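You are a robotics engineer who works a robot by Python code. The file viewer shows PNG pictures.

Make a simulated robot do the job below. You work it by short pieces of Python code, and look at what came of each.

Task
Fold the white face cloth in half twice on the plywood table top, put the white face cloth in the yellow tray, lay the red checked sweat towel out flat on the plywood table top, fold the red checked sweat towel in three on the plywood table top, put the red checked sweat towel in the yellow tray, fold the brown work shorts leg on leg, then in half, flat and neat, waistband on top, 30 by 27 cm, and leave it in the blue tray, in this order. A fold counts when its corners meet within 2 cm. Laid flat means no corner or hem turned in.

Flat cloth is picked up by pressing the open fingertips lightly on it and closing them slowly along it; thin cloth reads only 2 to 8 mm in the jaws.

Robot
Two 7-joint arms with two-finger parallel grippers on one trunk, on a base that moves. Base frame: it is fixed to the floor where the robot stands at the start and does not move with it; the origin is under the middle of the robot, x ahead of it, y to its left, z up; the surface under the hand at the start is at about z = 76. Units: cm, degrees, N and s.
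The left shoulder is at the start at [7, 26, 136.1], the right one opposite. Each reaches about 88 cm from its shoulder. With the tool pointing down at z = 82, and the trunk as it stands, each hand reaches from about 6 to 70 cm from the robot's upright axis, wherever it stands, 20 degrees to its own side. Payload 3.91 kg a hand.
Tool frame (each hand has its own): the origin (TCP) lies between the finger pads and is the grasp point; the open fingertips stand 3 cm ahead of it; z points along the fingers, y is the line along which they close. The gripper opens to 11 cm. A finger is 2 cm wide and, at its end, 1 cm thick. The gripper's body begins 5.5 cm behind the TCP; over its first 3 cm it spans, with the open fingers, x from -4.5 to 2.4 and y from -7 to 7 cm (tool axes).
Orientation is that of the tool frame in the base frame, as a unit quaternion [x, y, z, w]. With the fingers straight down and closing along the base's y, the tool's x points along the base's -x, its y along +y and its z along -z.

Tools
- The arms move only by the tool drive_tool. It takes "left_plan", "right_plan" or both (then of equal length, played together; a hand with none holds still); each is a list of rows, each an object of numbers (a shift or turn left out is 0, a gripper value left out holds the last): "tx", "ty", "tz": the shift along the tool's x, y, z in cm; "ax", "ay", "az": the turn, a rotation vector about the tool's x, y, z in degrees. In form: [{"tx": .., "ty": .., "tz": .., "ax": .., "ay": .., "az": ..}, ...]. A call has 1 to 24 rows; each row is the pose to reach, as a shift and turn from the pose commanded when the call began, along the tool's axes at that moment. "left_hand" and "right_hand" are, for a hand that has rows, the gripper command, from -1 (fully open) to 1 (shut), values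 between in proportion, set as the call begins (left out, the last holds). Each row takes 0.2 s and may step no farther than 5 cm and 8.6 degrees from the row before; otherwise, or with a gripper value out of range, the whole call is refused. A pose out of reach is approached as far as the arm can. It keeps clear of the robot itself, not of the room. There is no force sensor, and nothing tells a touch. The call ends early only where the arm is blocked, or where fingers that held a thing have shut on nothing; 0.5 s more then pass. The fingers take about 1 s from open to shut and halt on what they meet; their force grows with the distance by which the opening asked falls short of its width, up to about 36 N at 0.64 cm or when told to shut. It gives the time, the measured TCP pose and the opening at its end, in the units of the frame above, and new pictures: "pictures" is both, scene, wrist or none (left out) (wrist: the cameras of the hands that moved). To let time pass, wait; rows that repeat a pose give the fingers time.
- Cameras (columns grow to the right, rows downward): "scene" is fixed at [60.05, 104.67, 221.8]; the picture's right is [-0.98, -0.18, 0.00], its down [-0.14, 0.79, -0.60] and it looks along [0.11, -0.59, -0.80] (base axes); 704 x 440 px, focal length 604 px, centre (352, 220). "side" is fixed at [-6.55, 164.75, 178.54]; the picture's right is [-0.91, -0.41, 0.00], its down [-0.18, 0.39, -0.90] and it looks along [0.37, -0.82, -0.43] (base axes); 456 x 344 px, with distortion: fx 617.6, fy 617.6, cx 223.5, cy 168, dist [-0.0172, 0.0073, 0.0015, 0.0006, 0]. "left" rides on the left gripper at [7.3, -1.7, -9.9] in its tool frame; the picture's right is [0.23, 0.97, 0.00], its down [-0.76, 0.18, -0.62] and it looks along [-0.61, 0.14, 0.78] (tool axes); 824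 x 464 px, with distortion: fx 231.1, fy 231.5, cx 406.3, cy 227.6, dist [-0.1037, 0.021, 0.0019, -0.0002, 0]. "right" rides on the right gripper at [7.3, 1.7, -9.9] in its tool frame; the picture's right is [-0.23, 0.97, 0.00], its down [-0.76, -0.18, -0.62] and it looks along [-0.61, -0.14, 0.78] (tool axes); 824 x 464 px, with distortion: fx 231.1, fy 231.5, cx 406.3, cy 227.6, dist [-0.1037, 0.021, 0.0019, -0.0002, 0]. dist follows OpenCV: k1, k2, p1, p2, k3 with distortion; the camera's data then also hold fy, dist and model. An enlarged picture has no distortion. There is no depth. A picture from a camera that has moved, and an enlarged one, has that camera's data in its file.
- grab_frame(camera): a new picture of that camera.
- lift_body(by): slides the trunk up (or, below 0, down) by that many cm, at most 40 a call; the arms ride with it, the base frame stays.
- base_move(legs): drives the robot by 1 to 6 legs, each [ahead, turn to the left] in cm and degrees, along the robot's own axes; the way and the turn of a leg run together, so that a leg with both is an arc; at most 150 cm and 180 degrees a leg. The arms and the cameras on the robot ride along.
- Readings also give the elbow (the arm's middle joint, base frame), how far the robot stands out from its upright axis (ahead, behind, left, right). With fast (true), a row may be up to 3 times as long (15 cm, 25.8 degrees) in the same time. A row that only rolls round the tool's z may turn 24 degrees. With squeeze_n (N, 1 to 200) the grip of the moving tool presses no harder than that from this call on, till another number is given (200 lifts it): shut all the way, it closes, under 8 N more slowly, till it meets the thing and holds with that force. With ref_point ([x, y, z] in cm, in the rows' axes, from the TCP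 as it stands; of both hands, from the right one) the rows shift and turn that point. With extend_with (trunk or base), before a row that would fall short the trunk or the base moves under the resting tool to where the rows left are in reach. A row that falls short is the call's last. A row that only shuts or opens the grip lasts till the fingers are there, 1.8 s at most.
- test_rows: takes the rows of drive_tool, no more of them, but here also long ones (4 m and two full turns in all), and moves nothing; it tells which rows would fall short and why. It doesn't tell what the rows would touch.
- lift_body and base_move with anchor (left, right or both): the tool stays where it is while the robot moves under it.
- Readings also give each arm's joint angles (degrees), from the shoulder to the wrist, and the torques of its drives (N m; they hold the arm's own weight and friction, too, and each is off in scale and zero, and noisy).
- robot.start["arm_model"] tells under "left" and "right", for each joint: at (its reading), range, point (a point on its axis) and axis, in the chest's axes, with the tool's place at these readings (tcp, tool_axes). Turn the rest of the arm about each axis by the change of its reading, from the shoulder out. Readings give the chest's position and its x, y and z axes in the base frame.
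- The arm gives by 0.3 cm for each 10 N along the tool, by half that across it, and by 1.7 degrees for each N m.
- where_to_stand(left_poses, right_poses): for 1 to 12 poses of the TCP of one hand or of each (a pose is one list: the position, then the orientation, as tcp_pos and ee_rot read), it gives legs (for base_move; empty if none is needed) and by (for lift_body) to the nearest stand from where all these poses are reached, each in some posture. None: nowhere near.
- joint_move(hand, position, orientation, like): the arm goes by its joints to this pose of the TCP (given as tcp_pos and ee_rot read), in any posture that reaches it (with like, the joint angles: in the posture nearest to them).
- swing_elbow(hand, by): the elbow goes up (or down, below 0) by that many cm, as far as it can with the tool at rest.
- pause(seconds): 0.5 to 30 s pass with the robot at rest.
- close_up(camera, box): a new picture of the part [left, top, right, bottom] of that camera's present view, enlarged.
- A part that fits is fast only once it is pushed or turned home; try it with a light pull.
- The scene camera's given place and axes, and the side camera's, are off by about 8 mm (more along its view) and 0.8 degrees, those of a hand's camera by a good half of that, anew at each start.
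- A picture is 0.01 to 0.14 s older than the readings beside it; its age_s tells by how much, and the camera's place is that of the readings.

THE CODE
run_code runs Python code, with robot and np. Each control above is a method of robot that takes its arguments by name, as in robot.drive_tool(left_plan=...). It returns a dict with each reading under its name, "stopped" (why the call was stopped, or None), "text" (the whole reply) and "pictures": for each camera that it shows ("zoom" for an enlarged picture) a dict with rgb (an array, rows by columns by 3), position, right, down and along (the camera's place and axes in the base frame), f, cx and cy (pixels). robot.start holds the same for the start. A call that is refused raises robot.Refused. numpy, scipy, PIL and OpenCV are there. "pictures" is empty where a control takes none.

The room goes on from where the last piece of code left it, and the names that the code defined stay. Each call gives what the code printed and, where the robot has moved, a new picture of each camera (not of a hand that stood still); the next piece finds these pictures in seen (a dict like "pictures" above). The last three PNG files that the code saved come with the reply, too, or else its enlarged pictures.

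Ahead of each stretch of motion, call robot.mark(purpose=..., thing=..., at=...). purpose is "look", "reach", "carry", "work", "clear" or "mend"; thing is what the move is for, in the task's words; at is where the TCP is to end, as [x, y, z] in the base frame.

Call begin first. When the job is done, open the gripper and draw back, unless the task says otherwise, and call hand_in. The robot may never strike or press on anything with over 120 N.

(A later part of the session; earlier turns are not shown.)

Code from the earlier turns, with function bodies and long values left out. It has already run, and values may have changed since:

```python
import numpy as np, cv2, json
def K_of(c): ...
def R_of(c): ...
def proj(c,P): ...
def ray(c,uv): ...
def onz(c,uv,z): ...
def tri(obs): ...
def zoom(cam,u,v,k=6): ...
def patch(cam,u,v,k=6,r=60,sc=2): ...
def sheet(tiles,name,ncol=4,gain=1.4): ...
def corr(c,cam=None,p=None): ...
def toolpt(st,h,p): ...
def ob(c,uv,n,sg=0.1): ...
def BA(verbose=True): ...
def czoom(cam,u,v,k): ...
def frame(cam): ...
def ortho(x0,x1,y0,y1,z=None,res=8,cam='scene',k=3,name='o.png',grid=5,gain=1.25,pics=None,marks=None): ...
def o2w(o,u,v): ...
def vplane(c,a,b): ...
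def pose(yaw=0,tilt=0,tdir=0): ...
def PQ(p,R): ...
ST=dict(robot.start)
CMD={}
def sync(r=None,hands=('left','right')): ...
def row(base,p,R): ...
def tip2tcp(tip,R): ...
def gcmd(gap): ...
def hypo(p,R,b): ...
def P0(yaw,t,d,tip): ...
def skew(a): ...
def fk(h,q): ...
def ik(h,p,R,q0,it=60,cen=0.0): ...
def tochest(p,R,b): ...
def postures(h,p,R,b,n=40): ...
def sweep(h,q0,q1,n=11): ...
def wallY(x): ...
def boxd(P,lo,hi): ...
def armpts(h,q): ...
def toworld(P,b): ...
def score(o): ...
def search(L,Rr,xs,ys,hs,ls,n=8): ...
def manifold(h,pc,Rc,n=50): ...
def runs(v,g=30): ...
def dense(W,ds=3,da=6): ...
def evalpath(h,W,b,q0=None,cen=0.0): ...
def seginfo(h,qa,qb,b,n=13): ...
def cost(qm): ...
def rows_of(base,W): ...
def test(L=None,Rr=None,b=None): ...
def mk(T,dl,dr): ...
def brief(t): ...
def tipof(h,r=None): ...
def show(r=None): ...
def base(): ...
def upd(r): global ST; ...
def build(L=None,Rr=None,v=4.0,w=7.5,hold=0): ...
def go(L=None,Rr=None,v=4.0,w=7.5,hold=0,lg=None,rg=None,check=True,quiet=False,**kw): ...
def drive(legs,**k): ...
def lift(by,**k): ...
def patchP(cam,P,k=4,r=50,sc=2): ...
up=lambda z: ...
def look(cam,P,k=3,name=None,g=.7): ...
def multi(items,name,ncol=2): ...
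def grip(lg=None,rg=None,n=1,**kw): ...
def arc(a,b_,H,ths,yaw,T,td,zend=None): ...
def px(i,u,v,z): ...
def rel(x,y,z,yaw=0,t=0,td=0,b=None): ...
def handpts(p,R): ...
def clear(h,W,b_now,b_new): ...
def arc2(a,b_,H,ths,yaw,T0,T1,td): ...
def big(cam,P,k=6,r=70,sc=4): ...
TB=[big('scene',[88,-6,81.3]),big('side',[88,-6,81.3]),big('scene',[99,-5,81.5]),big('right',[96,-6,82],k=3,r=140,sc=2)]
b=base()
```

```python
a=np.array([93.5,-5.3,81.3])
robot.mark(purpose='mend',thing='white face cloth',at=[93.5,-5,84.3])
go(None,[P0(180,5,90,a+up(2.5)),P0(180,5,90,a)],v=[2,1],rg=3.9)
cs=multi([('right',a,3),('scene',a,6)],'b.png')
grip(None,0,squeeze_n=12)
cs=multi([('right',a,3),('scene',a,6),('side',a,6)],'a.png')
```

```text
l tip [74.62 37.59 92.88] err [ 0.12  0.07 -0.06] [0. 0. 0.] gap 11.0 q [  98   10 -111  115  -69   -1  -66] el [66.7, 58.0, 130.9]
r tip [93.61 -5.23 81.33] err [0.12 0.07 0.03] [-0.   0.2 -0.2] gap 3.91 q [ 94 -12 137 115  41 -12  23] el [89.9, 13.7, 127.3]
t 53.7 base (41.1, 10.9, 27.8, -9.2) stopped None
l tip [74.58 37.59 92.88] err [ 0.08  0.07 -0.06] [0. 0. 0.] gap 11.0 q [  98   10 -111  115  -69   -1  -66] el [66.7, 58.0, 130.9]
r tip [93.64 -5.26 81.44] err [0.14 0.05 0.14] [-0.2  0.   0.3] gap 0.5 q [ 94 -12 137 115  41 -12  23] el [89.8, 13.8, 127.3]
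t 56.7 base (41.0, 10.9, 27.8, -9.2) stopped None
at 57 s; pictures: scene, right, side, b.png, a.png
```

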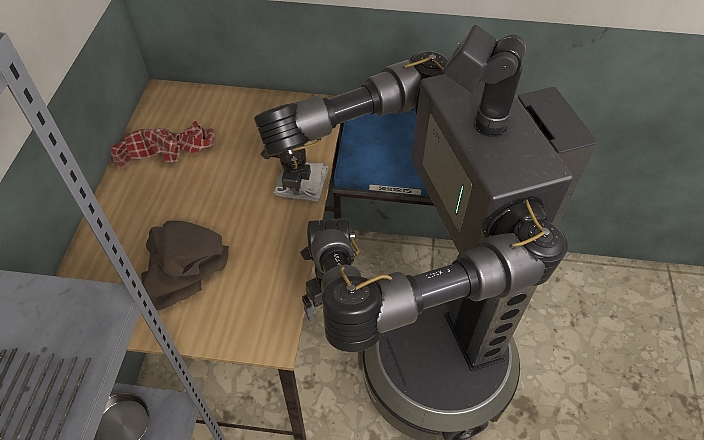

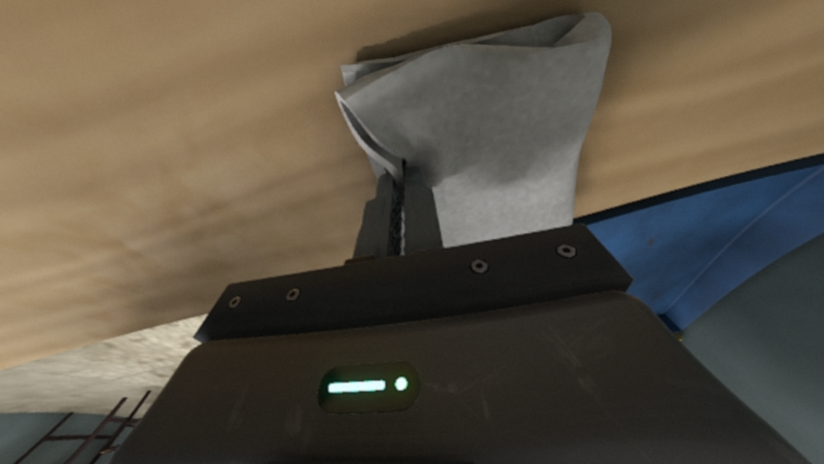

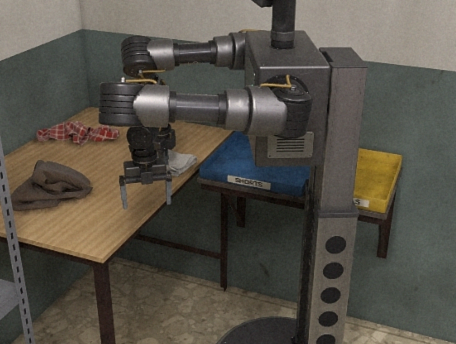

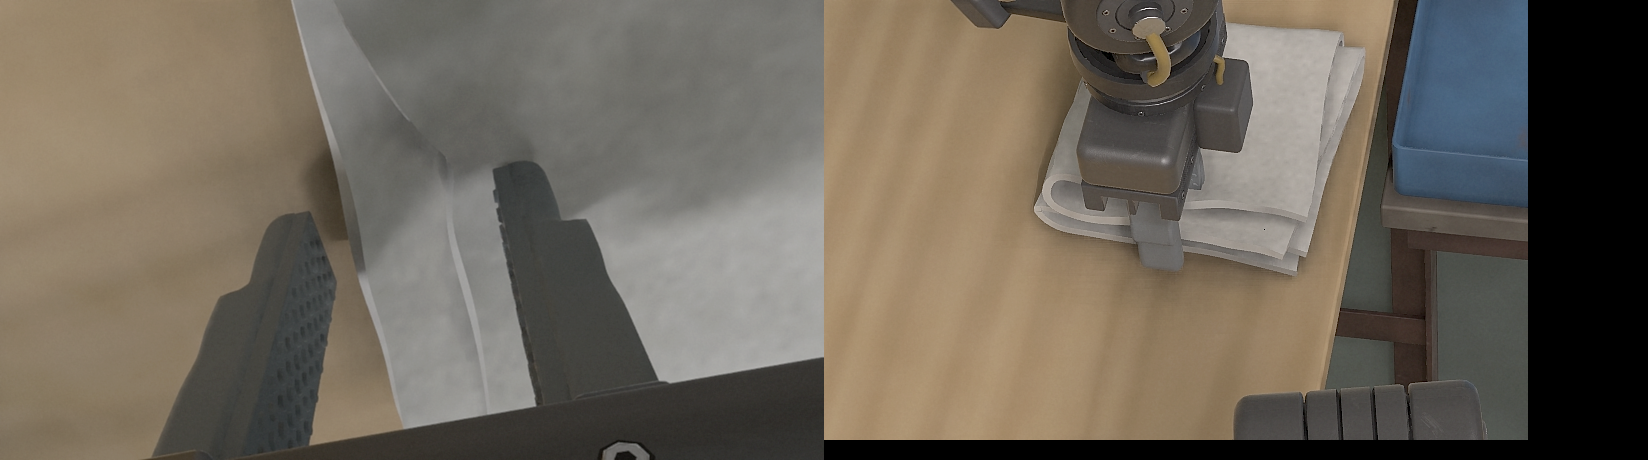

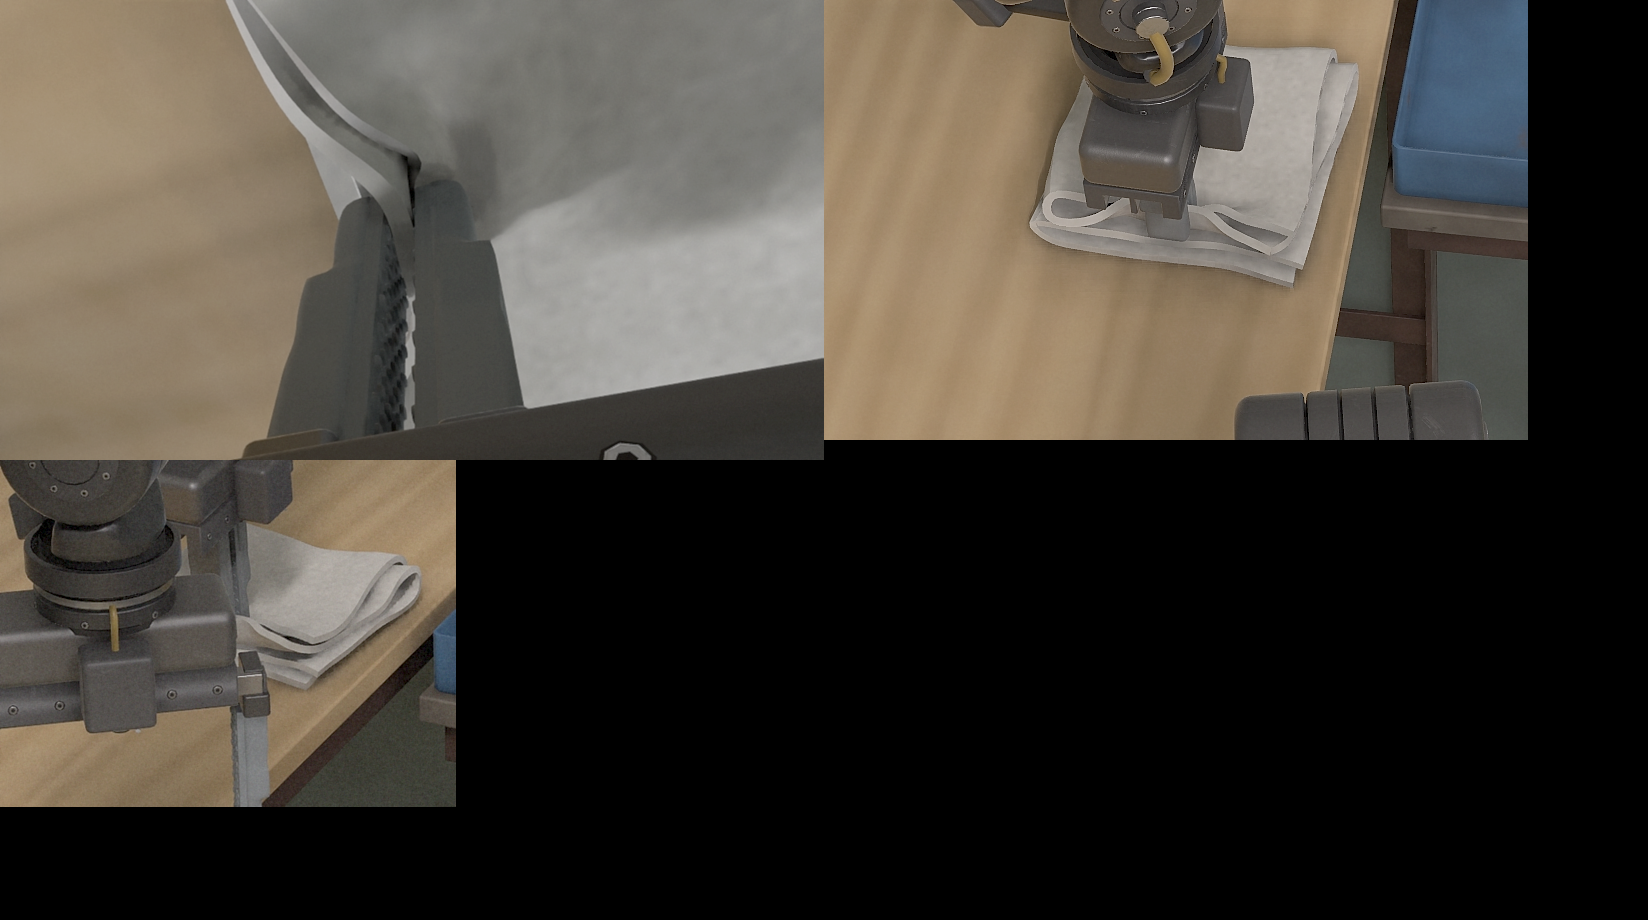

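```python
e=np.array([93.7,-27.6,82.0])
robot.mark(purpose='mend',thing='white face cloth',at=[93.7,-29,84.7])
go(None,arc2(a,e,9.5,[15,30,45,60,75,90,105],180,-5,25,270),v=2.0)
cs=multi([('right',tipof('right')-up(4),1.6),('scene',[93,-17,84],5),('side',[93,-17,84],5)],'a.png')
```

```text
l tip [74.62 37.64 92.85] err [ 0.12  0.12 -0.09] [0. 0. 0.] gap 11.0 q [  97   10 -111  115  -69   -2  -66] el [66.7, 58.0, 131.0]
r tip [ 93.73 -19.26  90.89] err [ 0.11  0.09 -0.03] [-0.1  0.2  0.3] gap 0.5 q [105  21 121 118  64   0 -16] el [96.6, -7.5, 134.4]
t 59.3 base (41.1, 11.0, 27.8, -8.9) stopped None
at 60 s; pictures: scene, right, side, a.png
```

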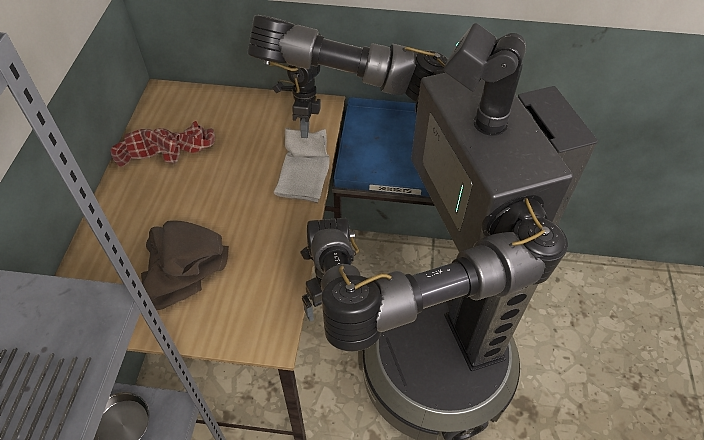

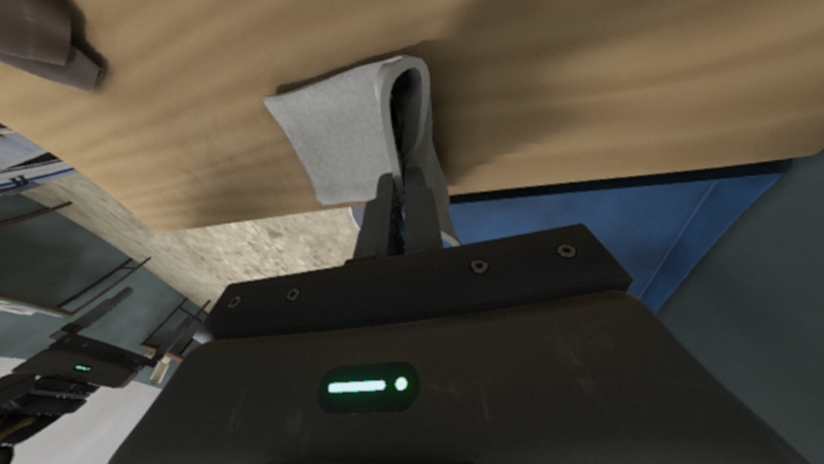

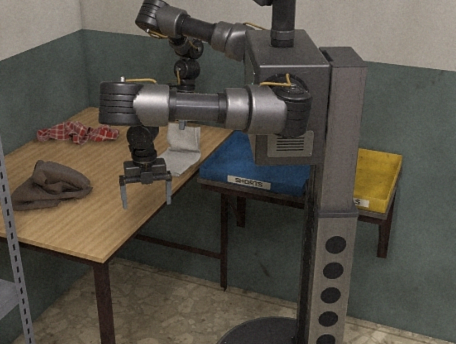

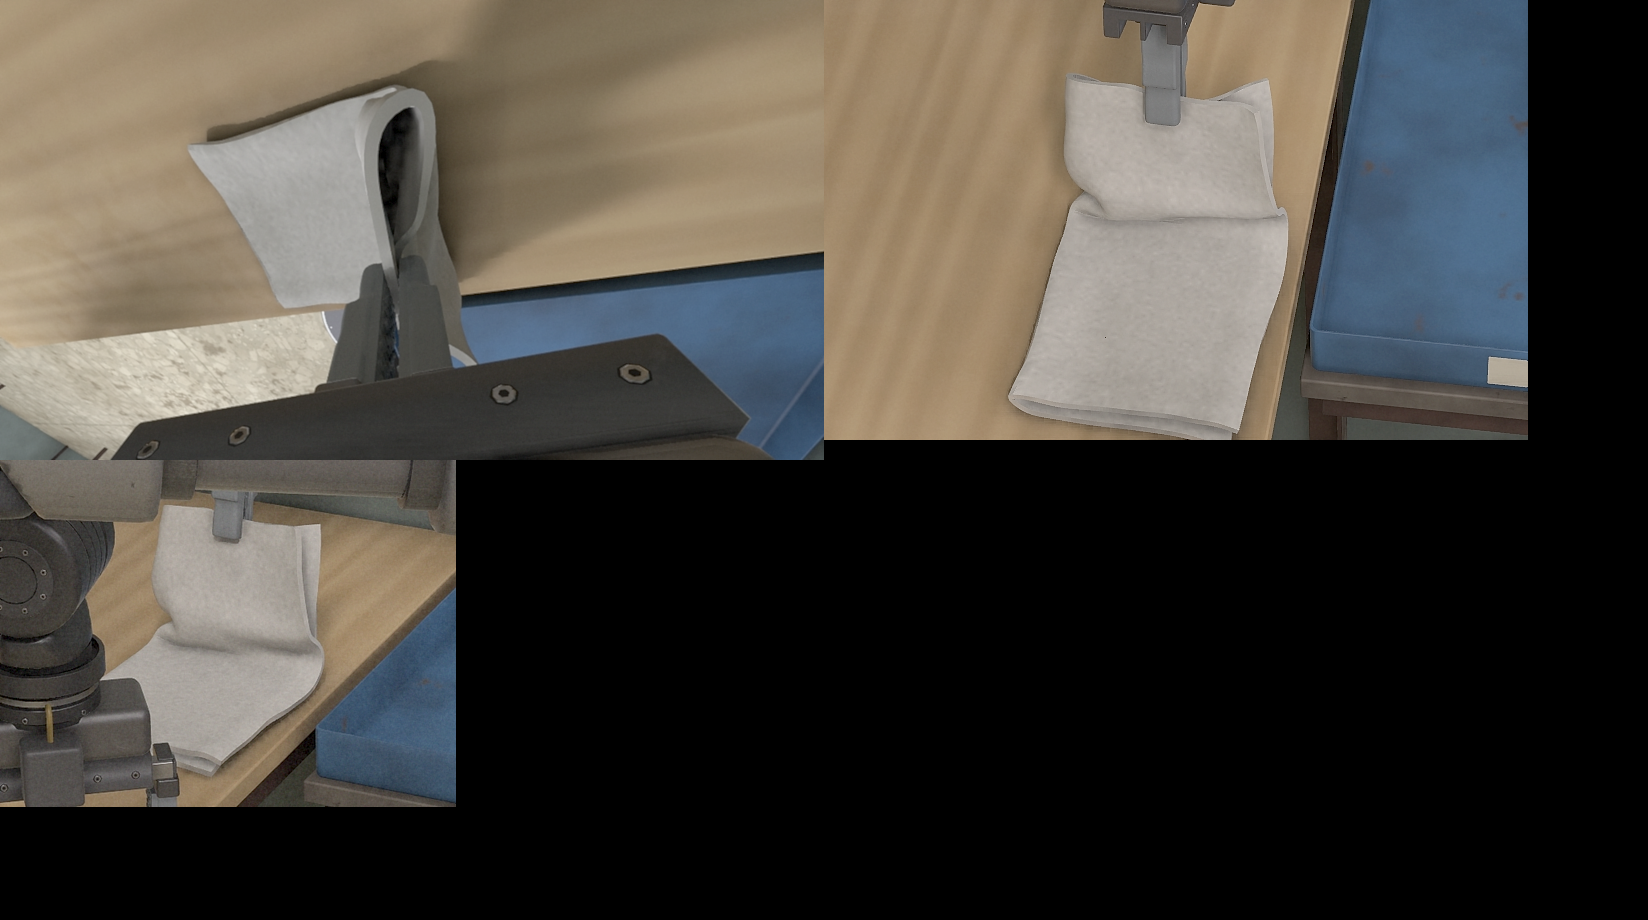

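```python
go(None,arc2(a,e+[0,-0.9,0],9.5,[120,135,150,165,180],180,-5,25,270),v=2.0)
cs=multi([('right',tipof('right')-up(1),1.6),('scene',[93,-17,82],5),('side',[93,-17,82],5)],'a.png')
```

```text
l tip [74.63 37.56 92.88] err [ 0.13  0.04 -0.06] [0. 0. 0.] gap 11.0 q [  97   10 -111  115  -69   -2  -66] el [66.7, 58.0, 131.0]
r tip [ 93.79 -28.47  81.95] err [ 0.08  0.03 -0.05] [-0.  -0.2 -0.2] gap 0.5 q [ 90  48 135  88  69   9 -16] el [94.2, -23.9, 125.3]
t 61.8 base (41.1, 10.9, 27.8, -8.9) stopped None
at 62 s; pictures: scene, right, side, a.png
```

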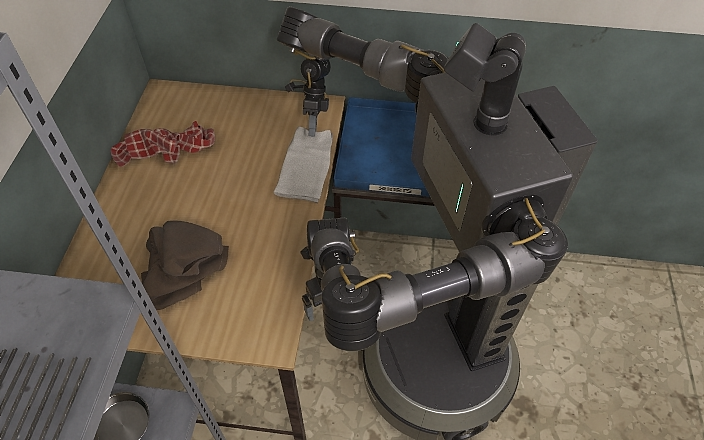

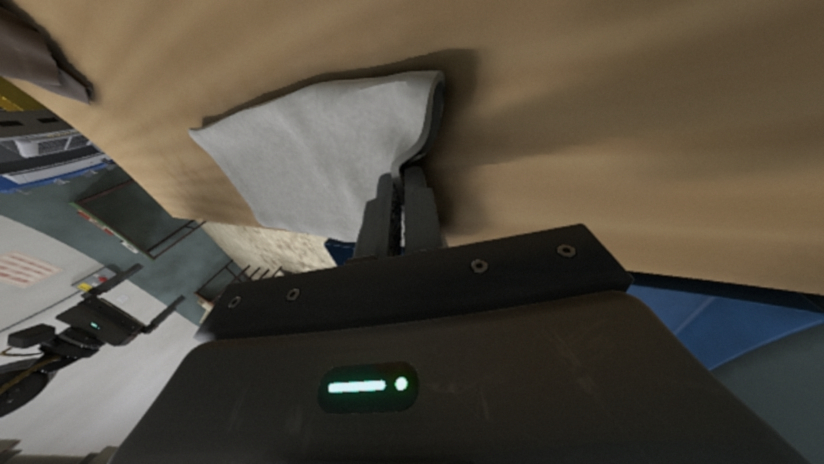

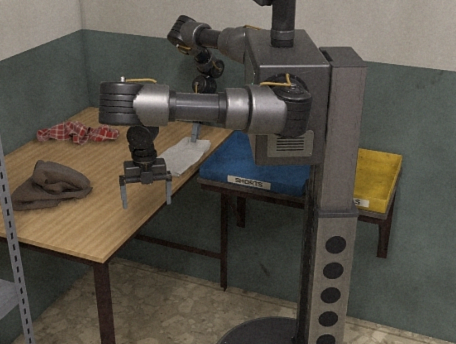

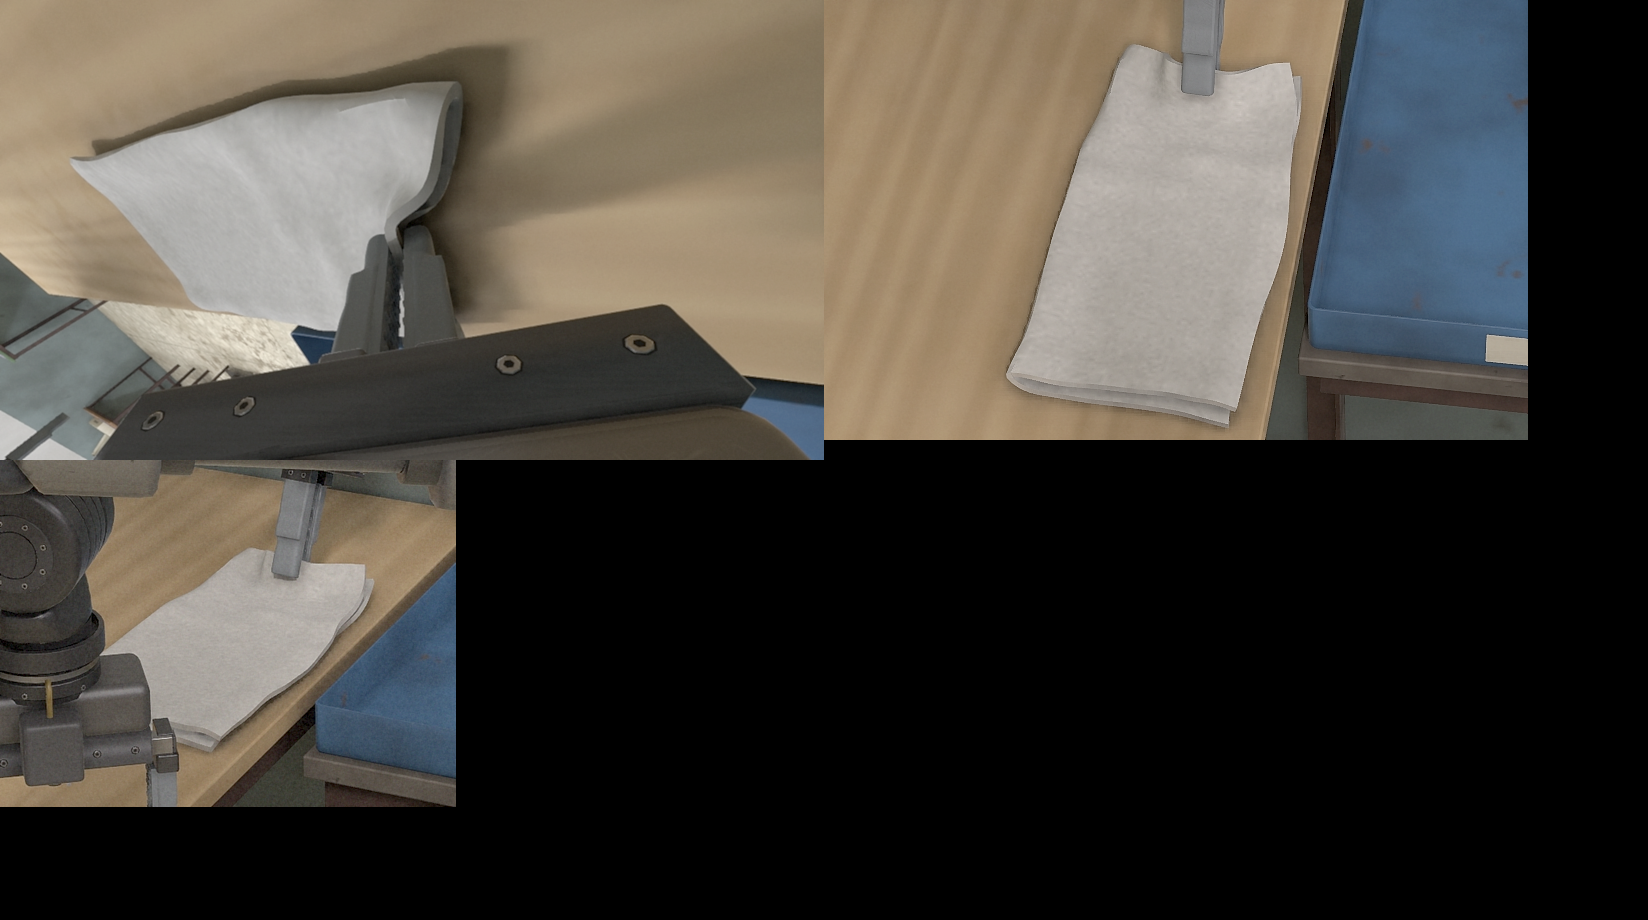

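```python
robot.mark(purpose='mend',thing='white face cloth',at=[93.2,-5,88])
go(None,[P0(180,24,270,[93.7,-29,82.4]),P0(180,15,270,[93.7,-31,83.8]),P0(180,8,270,[93.7,-29,87]),P0(180,0,0,[93.3,-15,88]),P0(180,6,90,[93.2,-4.5,85.5])],v=[.3,1.3,2.5,4,4],rg=3.6)
TB=[big('scene',[88,-3,80.5]),big('side',[88,-3,80.5]),big('scene',[88,-30,80.5]),big('side',[88,-30,80.5])]
sheet(TB,'a.png',ncol=2,gain=1.15)
O2=ortho(82,106,-36,2,z=81,res=20,cam='right',k=2,name='b.png',grid=2)
```

```text
l tip [74.61 37.56 92.86] err [ 0.12  0.04 -0.08] [0.1 0.1 0. ] gap 11.0 q [  97   10 -111  115  -69   -2  -66] el [66.7, 58.0, 131.0]
r tip [93.25 -4.47 85.41] err [ 0.05  0.03 -0.09] [ 0.  -0.  -0.1] gap 3.59 q [ 96 -17 131 120  47 -10  23] el [87.7, 16.3, 129.2]
t 64.8 base (41.1, 10.9, 27.8, -8.9) stopped None
at 65 s; pictures: scene, right, side, a.png, b.png
```

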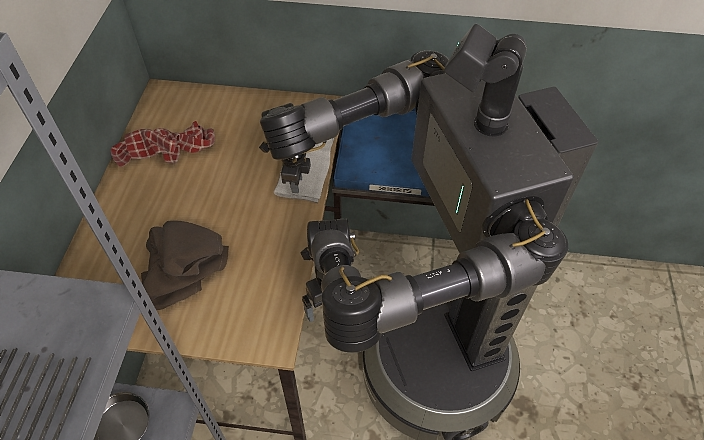

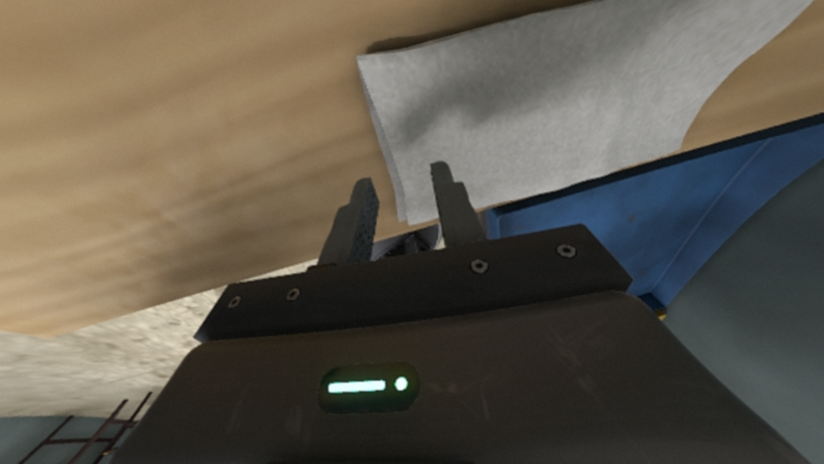

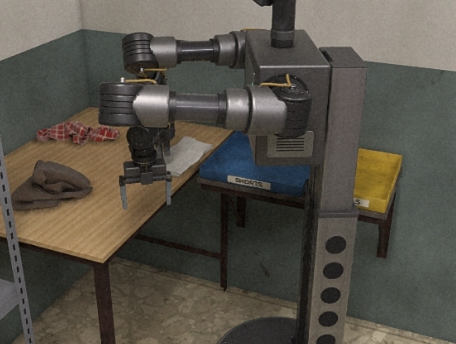

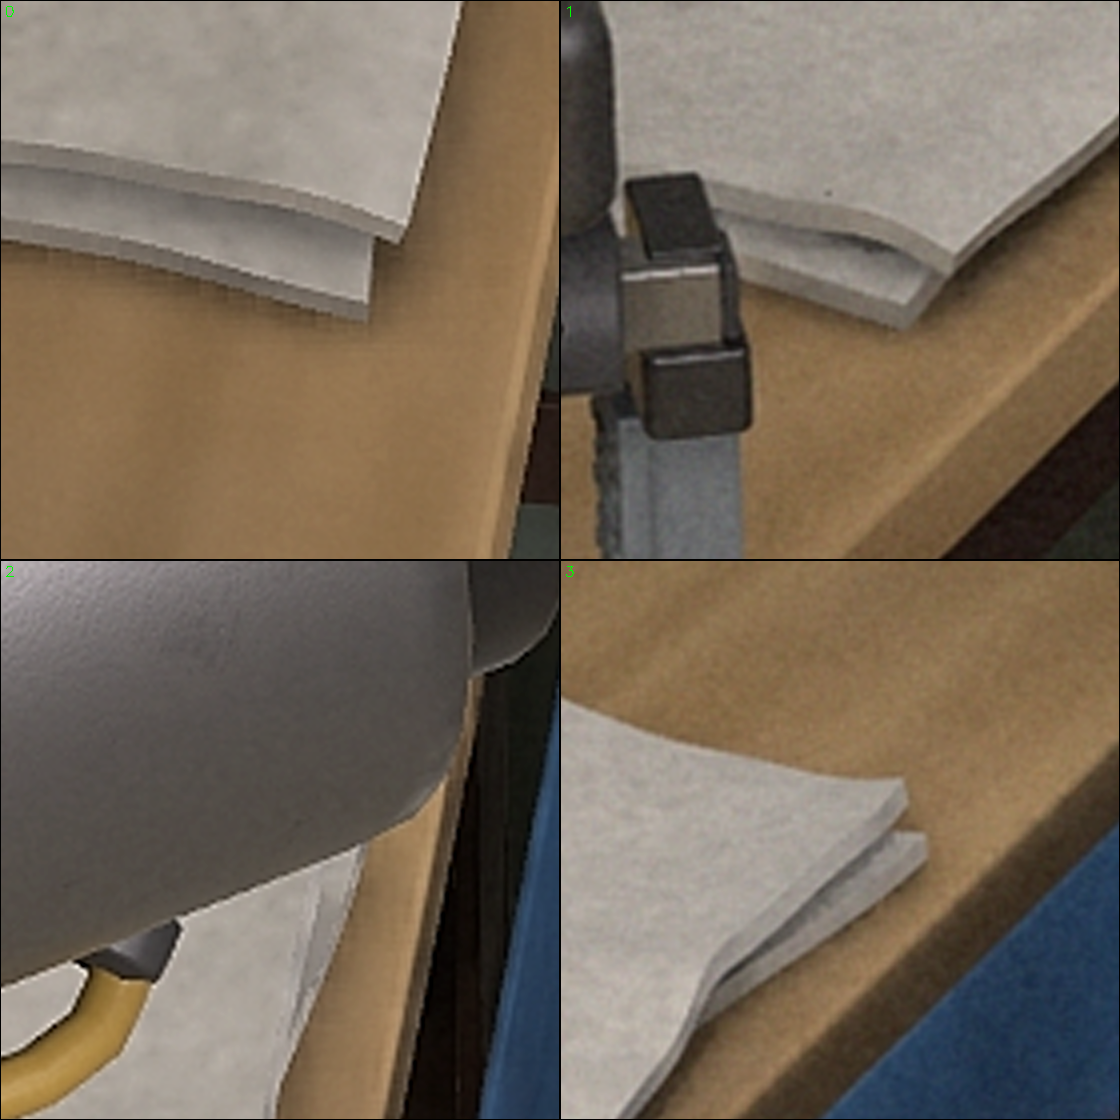

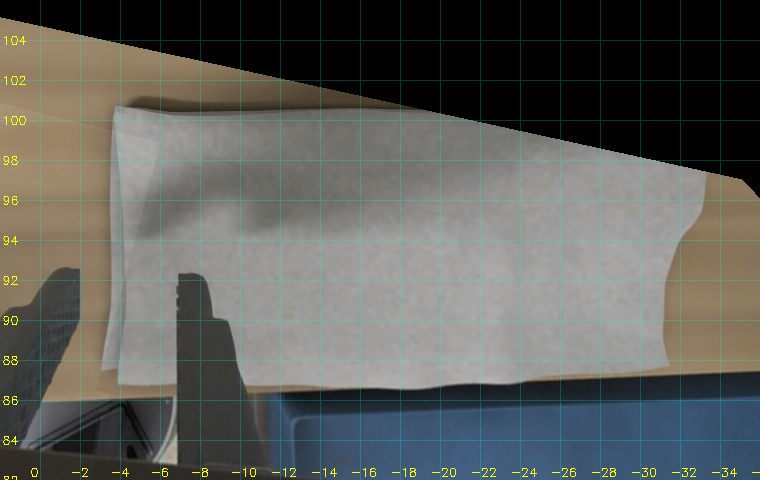

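```python
print(tri([(TB[0],(371,304)),(TB[1],(908-560,306))]),tri([(TB[0],(406,223)),(TB[1],(952-560,256))]))
print(onz(TB[3],(903-560,779-560),81.2),onz(TB[3],(924-560,834-560),80.45))
a=np.array([93.0,-4.75,80.28])
robot.mark(purpose='work',thing='white face cloth',at=[93,-4.4,83.3])
go(None,[P0(180,7,90,a+up(2)),P0(180,7,90,a)],v=[2.5,1])
grip(None,0,squeeze_n=20)
e=np.array([93.2,-27.6,83.0])
cs=multi([('right',a,3),('scene',a,6)],'b.png')
robot.mark(purpose='work',thing='white face cloth',at=[93.2,-29,85.6])
go(None,arc2(a,e,9,[15,30,45,60,75],180,-7,29,270),v=2.2)
cs=multi([('right',tipof('right')-up(4),1.6),('scene',[93,-17,84],5),('side',[93,-17,84],5)],'a.png')
```

```text
(array([86.83, -2.88, 80.41]), [np.float64(0.008763799205330951), np.float64(0.00876379920535096)]) (array([86.59, -3.86, 80.84]), [np.float64(0.0380970435132808), np.float64(0.03809704351329075)])
[ 87.47 -31.24  81.2 ] [ 86.96 -30.94  80.45]
l tip [74.57 37.61 92.88] err [ 0.07  0.09 -0.06] [0. 0. 0.] gap 11.0 q [  97   10 -111  115  -69   -2  -66] el [66.7, 58.0, 131.0]
r tip [93.08 -4.65 80.39] err [0.07 0.1  0.11] [ 0.  -0.1 -0.1] gap 3.59 q [ 89 -17 132 114  44 -14  29] el [87.7, 16.3, 124.6]
t 66.1 base (41.0, 10.9, 27.8, -8.9) stopped None
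l tip [74.55 37.6  92.88] err [ 0.05  0.08 -0.06] [0. 0. 0.] gap 11.0 q [  97   10 -111  115  -69   -2  -66] el [66.7, 58.0, 131.0]
r tip [93.13 -4.77 80.51] err [ 0.11 -0.01  0.23] [-0.2 -0.3  0. ] gap 0.67 q [ 89 -18 132 114  44 -14  29] el [87.6, 16.4, 124.6]
t 68.1 base (41.0, 10.9, 27.8, -8.9) stopped None
l tip [74.62 37.59 92.87] err [ 0.12  0.07 -0.07] [0. 0. 0.] gap 11.0 q [  98   10 -111  116  -69   -1  -66] el [66.6, 58.0, 130.9]
r tip [ 93.2  -13.16  89.93] err [ 0.12  0.07 -0.05] [-0.1 -0.1 -0. ] gap 0.5 q [103   8 123 124  62  -7  -9] el [95.4, 1.2, 133.4]
t 70.1 base (41.1, 10.9, 27.8, -9.3) stopped None
at 70 s; pictures: scene, right, side, b.png, a.png
```

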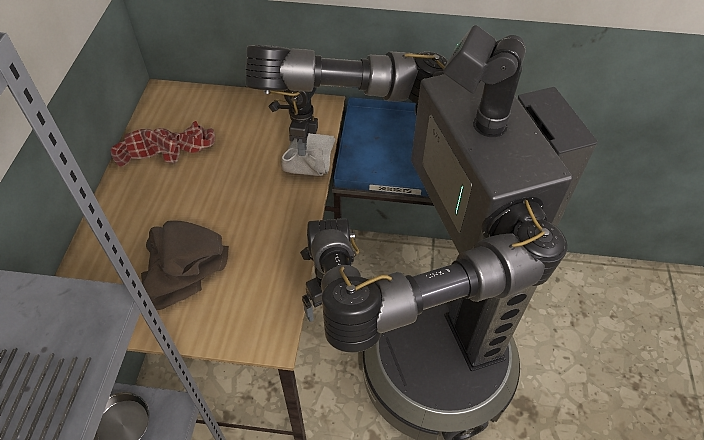

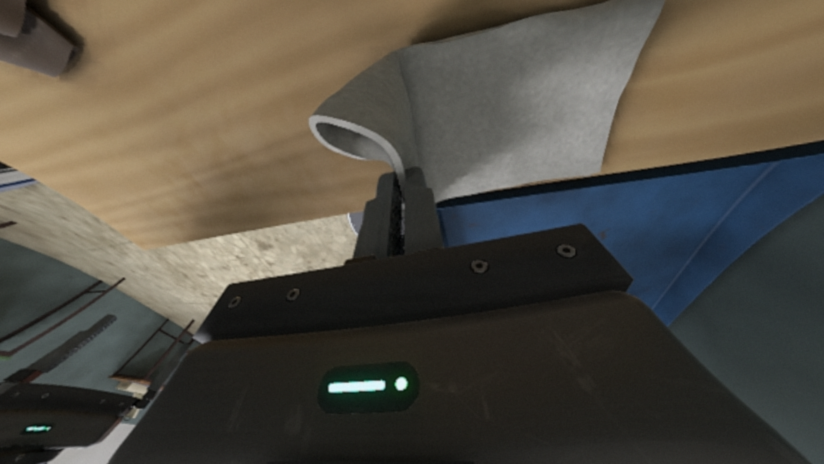

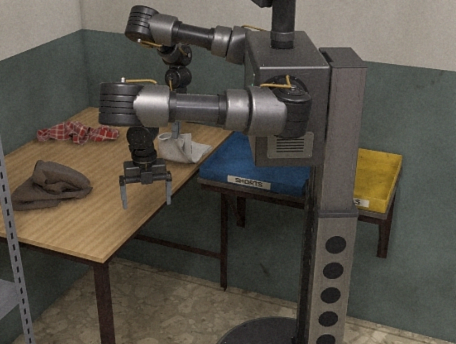

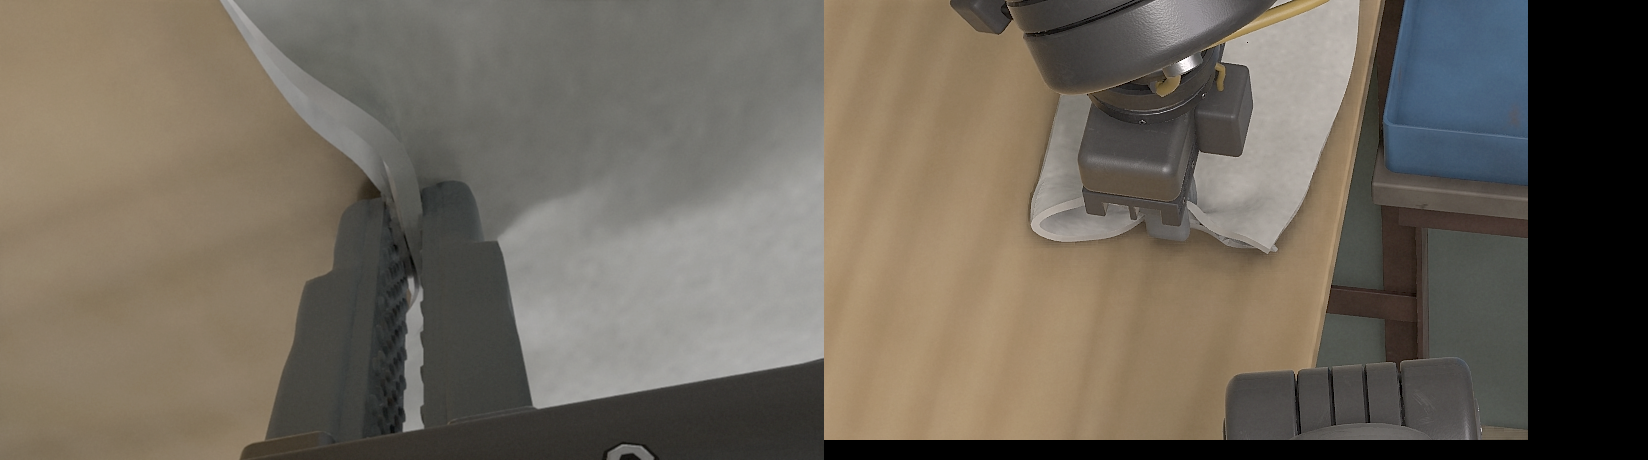

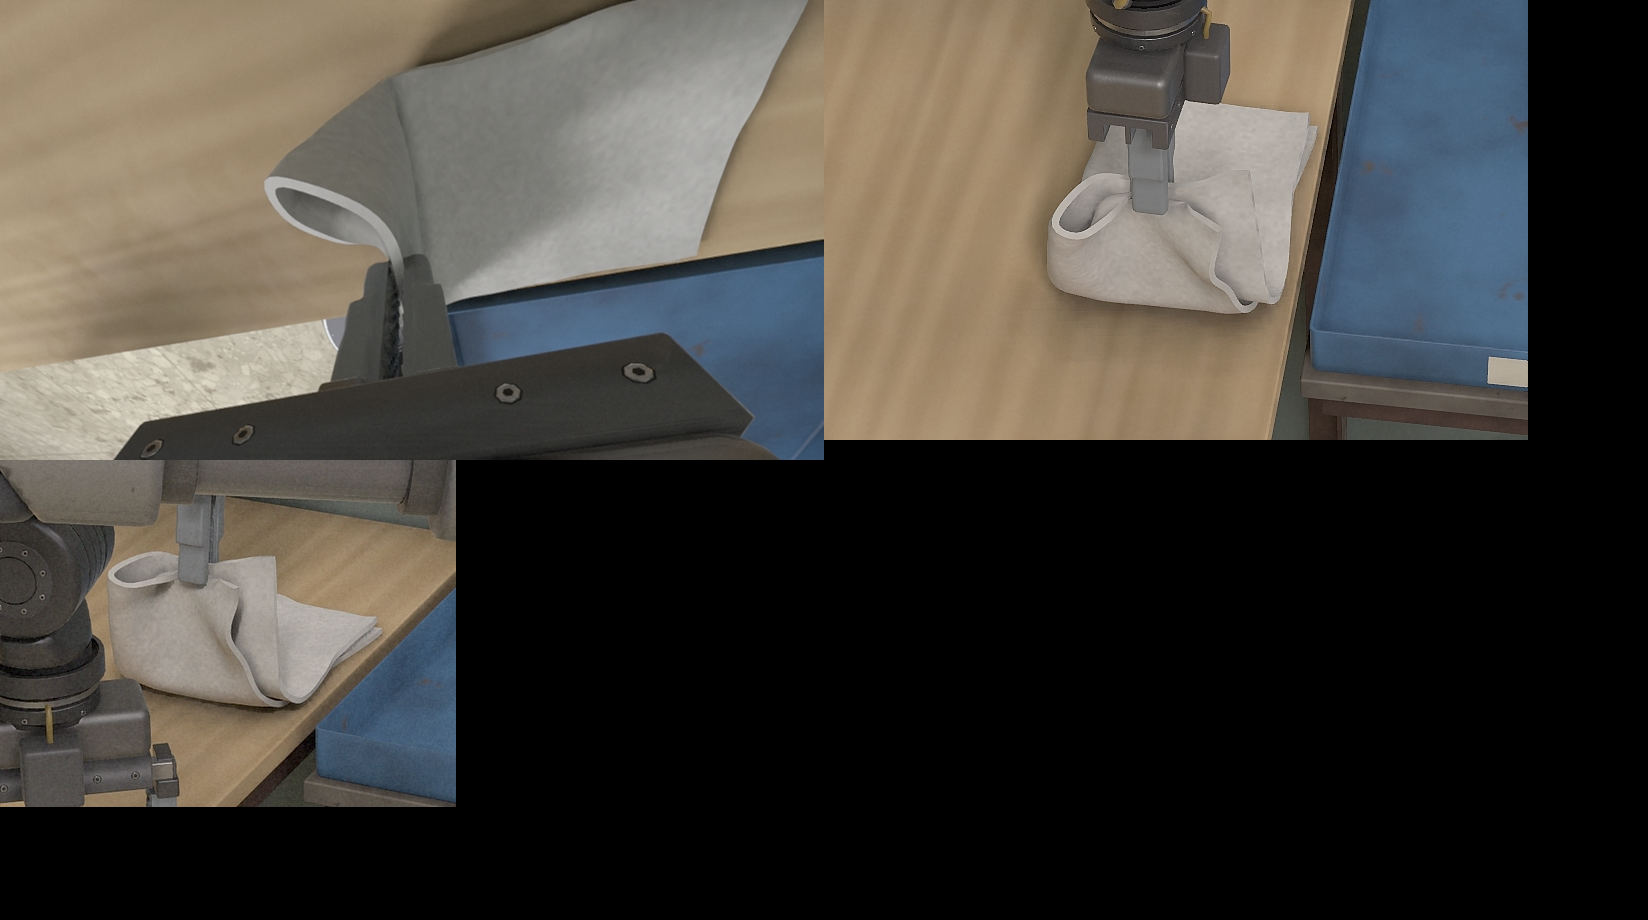

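```python
print(onz(cs[1],(1308-824,113),81.2),onz(cs[1],(1317-824,127),80.45))
e=np.array([93.3,-26.4,83.0])
go(None,arc2(a,e,9,[90,105,120,135,150],180,-7,29,270),v=2.0)
cs=multi([('right',tipof('right')-up(4),1.6),('scene',[93,-22,83],6),('side',[93,-22,83],6)],'a.png')
```

```text
[ 87.19 -30.1   81.2 ] [ 86.53 -29.68  80.45]
l tip [74.62 37.55 92.88] err [ 0.13  0.03 -0.06] [0.1 0.1 0. ] gap 11.0 q [  98   10 -111  116  -69   -1  -66] el [66.6, 58.0, 130.9]
r tip [ 93.43 -24.9   87.27] err [ 0.14  0.06 -0.04] [-0.3 -0.3  0.2] gap 0.5 q [ 99  38 123 103  72   7 -20] el [96.0, -18.3, 129.7]
t 72.2 base (41.1, 10.9, 27.8, -9.3) stopped None
at 72 s; pictures: scene, right, side, a.png
```

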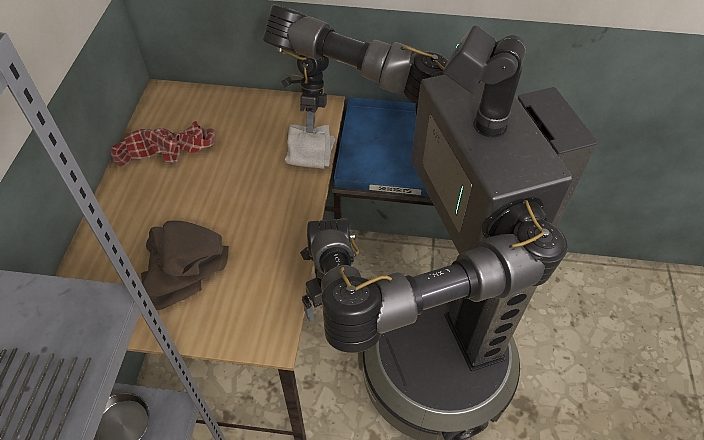

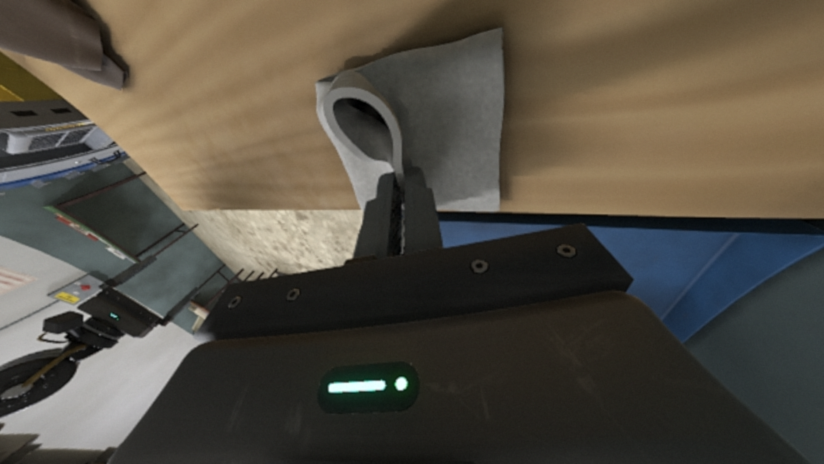

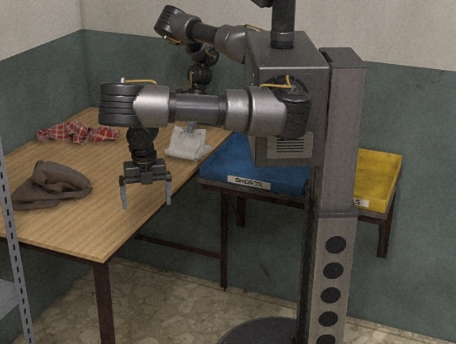

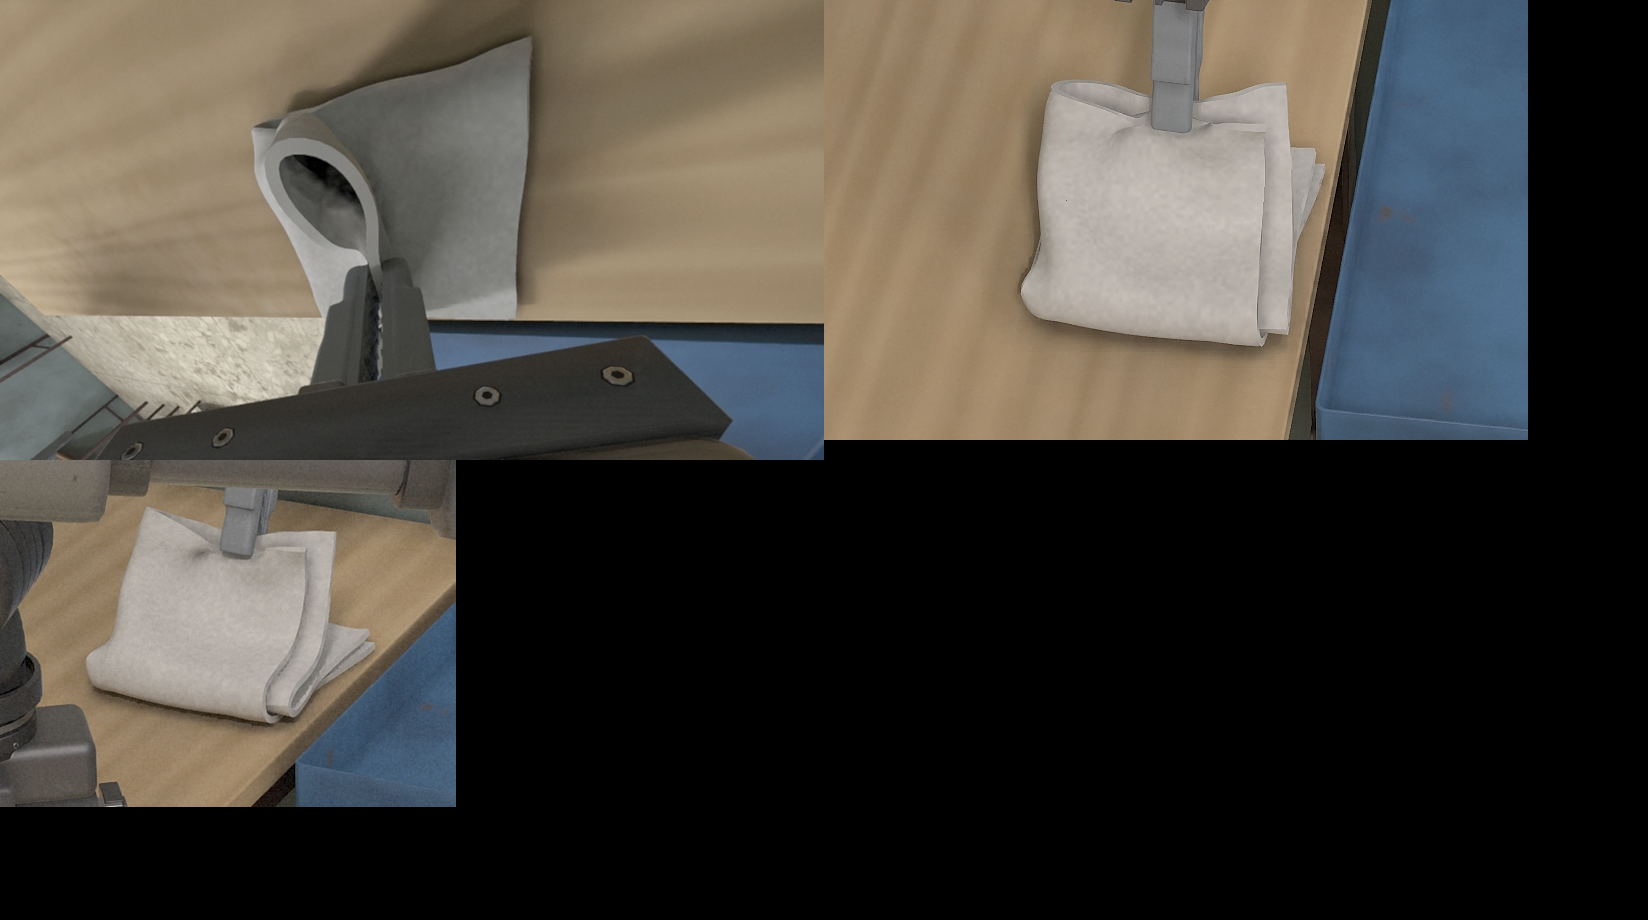

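```python
def tr2(i,a_,j,b_):
    ci,cj=cs[i],cs[j]
    P,e_=tri([(ci,(a_[0]-ci['off'][0],a_[1]-ci['off'][1])),(cj,(b_[0]-cj['off'][0],b_[1]-cj['off'][1]))]); return P,round(float(e_[0]),2)
print('L1',tr2(1,(1265,130),2,(305,551)),'L2',tr2(1,(1286,85),2,(335,532)),'loop',tr2(1,(1052,88),2,(147,509)))
print('L3',tr2(1,(1315,149),2,(367,628)),'L4',tr2(1,(1324,165),2,(373,642)),'far right',px(0,531,38,81))
print('spine',tr2(1,(1262,343),2,(273,720)),tr2(1,(1022,293),2,(88,662)))
```

```text
L1 (array([ 88.4 , -23.69,  88.79]), 0.01) L2 (array([ 87.92, -26.94,  88.92]), 0.0) loop (array([ 99.67, -24.07,  89.48]), 0.02)
L3 (array([ 87.1 , -29.91,  81.32]), 0.05) L4 (array([ 86.53, -29.54,  80.59]), 0.02) far right [100.37 -30.38  81.  ]
spine (array([ 87.33, -16.71,  80.39]), 0.13) (array([100.08, -16.61,  81.87]), 0.04)
at 72 s; pictures: none, as the robot has not moved
```

```python
go(None,[P0(180,27,270,[92.9,-27,85.2]),P0(180,29,270,[92.8,-27.8,83.0])],v=1.6)
cs=multi([('right',tipof('right')-up(1),2),('scene',[93,-24,83],6),('side',[93,-24,83],6)],'b.png')
robot.mark(purpose='clear',thing='white face cloth',at=[92.8,-32,90])
grip(None,2.6,squeeze_n=200)
go(None,[P0(180,23,270,[92.8,-29.3,83.5]),P0(180,12,270,[92.8,-31.6,84.5]),P0(180,6,270,[92.8,-31.6,87])],v=1.2)
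TB=[big('scene',[88,-29,81.3]),big('side',[88,-29,81.3]),big('scene',[99,-29,81.5]),big('right',[90,-29,81],k=3,r=140,sc=2)]
sheet(TB,'a.png',ncol=2,gain=1.15)
```

```text
l tip [74.62 37.59 92.86] err [ 0.12  0.07 -0.08] [0. 0. 0.] gap 11.0 q [  97   10 -111  115  -69   -2  -66] el [66.7, 58.0, 131.0]
r tip [ 92.94 -27.7   82.95] err [ 0.15  0.1  -0.04] [-0.2  0.1  0.1] gap 0.5 q [ 94  51 136  89  68  14 -18] el [93.4, -25.7, 126.4]
t 73.9 base (41.1, 10.9, 27.8, -8.9) stopped None
l tip [74.61 37.57 92.87] err [ 0.12  0.05 -0.07] [0.1 0.1 0. ] gap 11.0 q [  97   10 -111  115  -69   -2  -66] el [66.7, 58.0, 131.0]
r tip [ 92.98 -27.8   82.95] err [ 0.19  0.01 -0.04] [-0.3  0.1  0.1] gap 2.6 q [ 94  51 136  89  68  14 -18] el [93.4, -25.8, 126.4]
t 74.6 base (41.1, 10.9, 27.8, -8.9) stopped None
l tip [74.62 37.64 92.85] err [ 0.12  0.12 -0.09] [0. 0. 0.] gap 11.0 q [  97   10 -111  115  -69   -2  -66] el [66.7, 58.0, 131.0]
r tip [ 92.92 -31.43  87.01] err [0.11 0.17 0.01] [-0.  -0.2 -0.1] gap 2.6 q [100  35 121 106  59   0 -20] el [96.5, -16.3, 130.6]
t 76.2 base (41.1, 11.0, 27.8, -8.9) stopped None
at 76 s; pictures: scene, right, side, b.png, a.png
```

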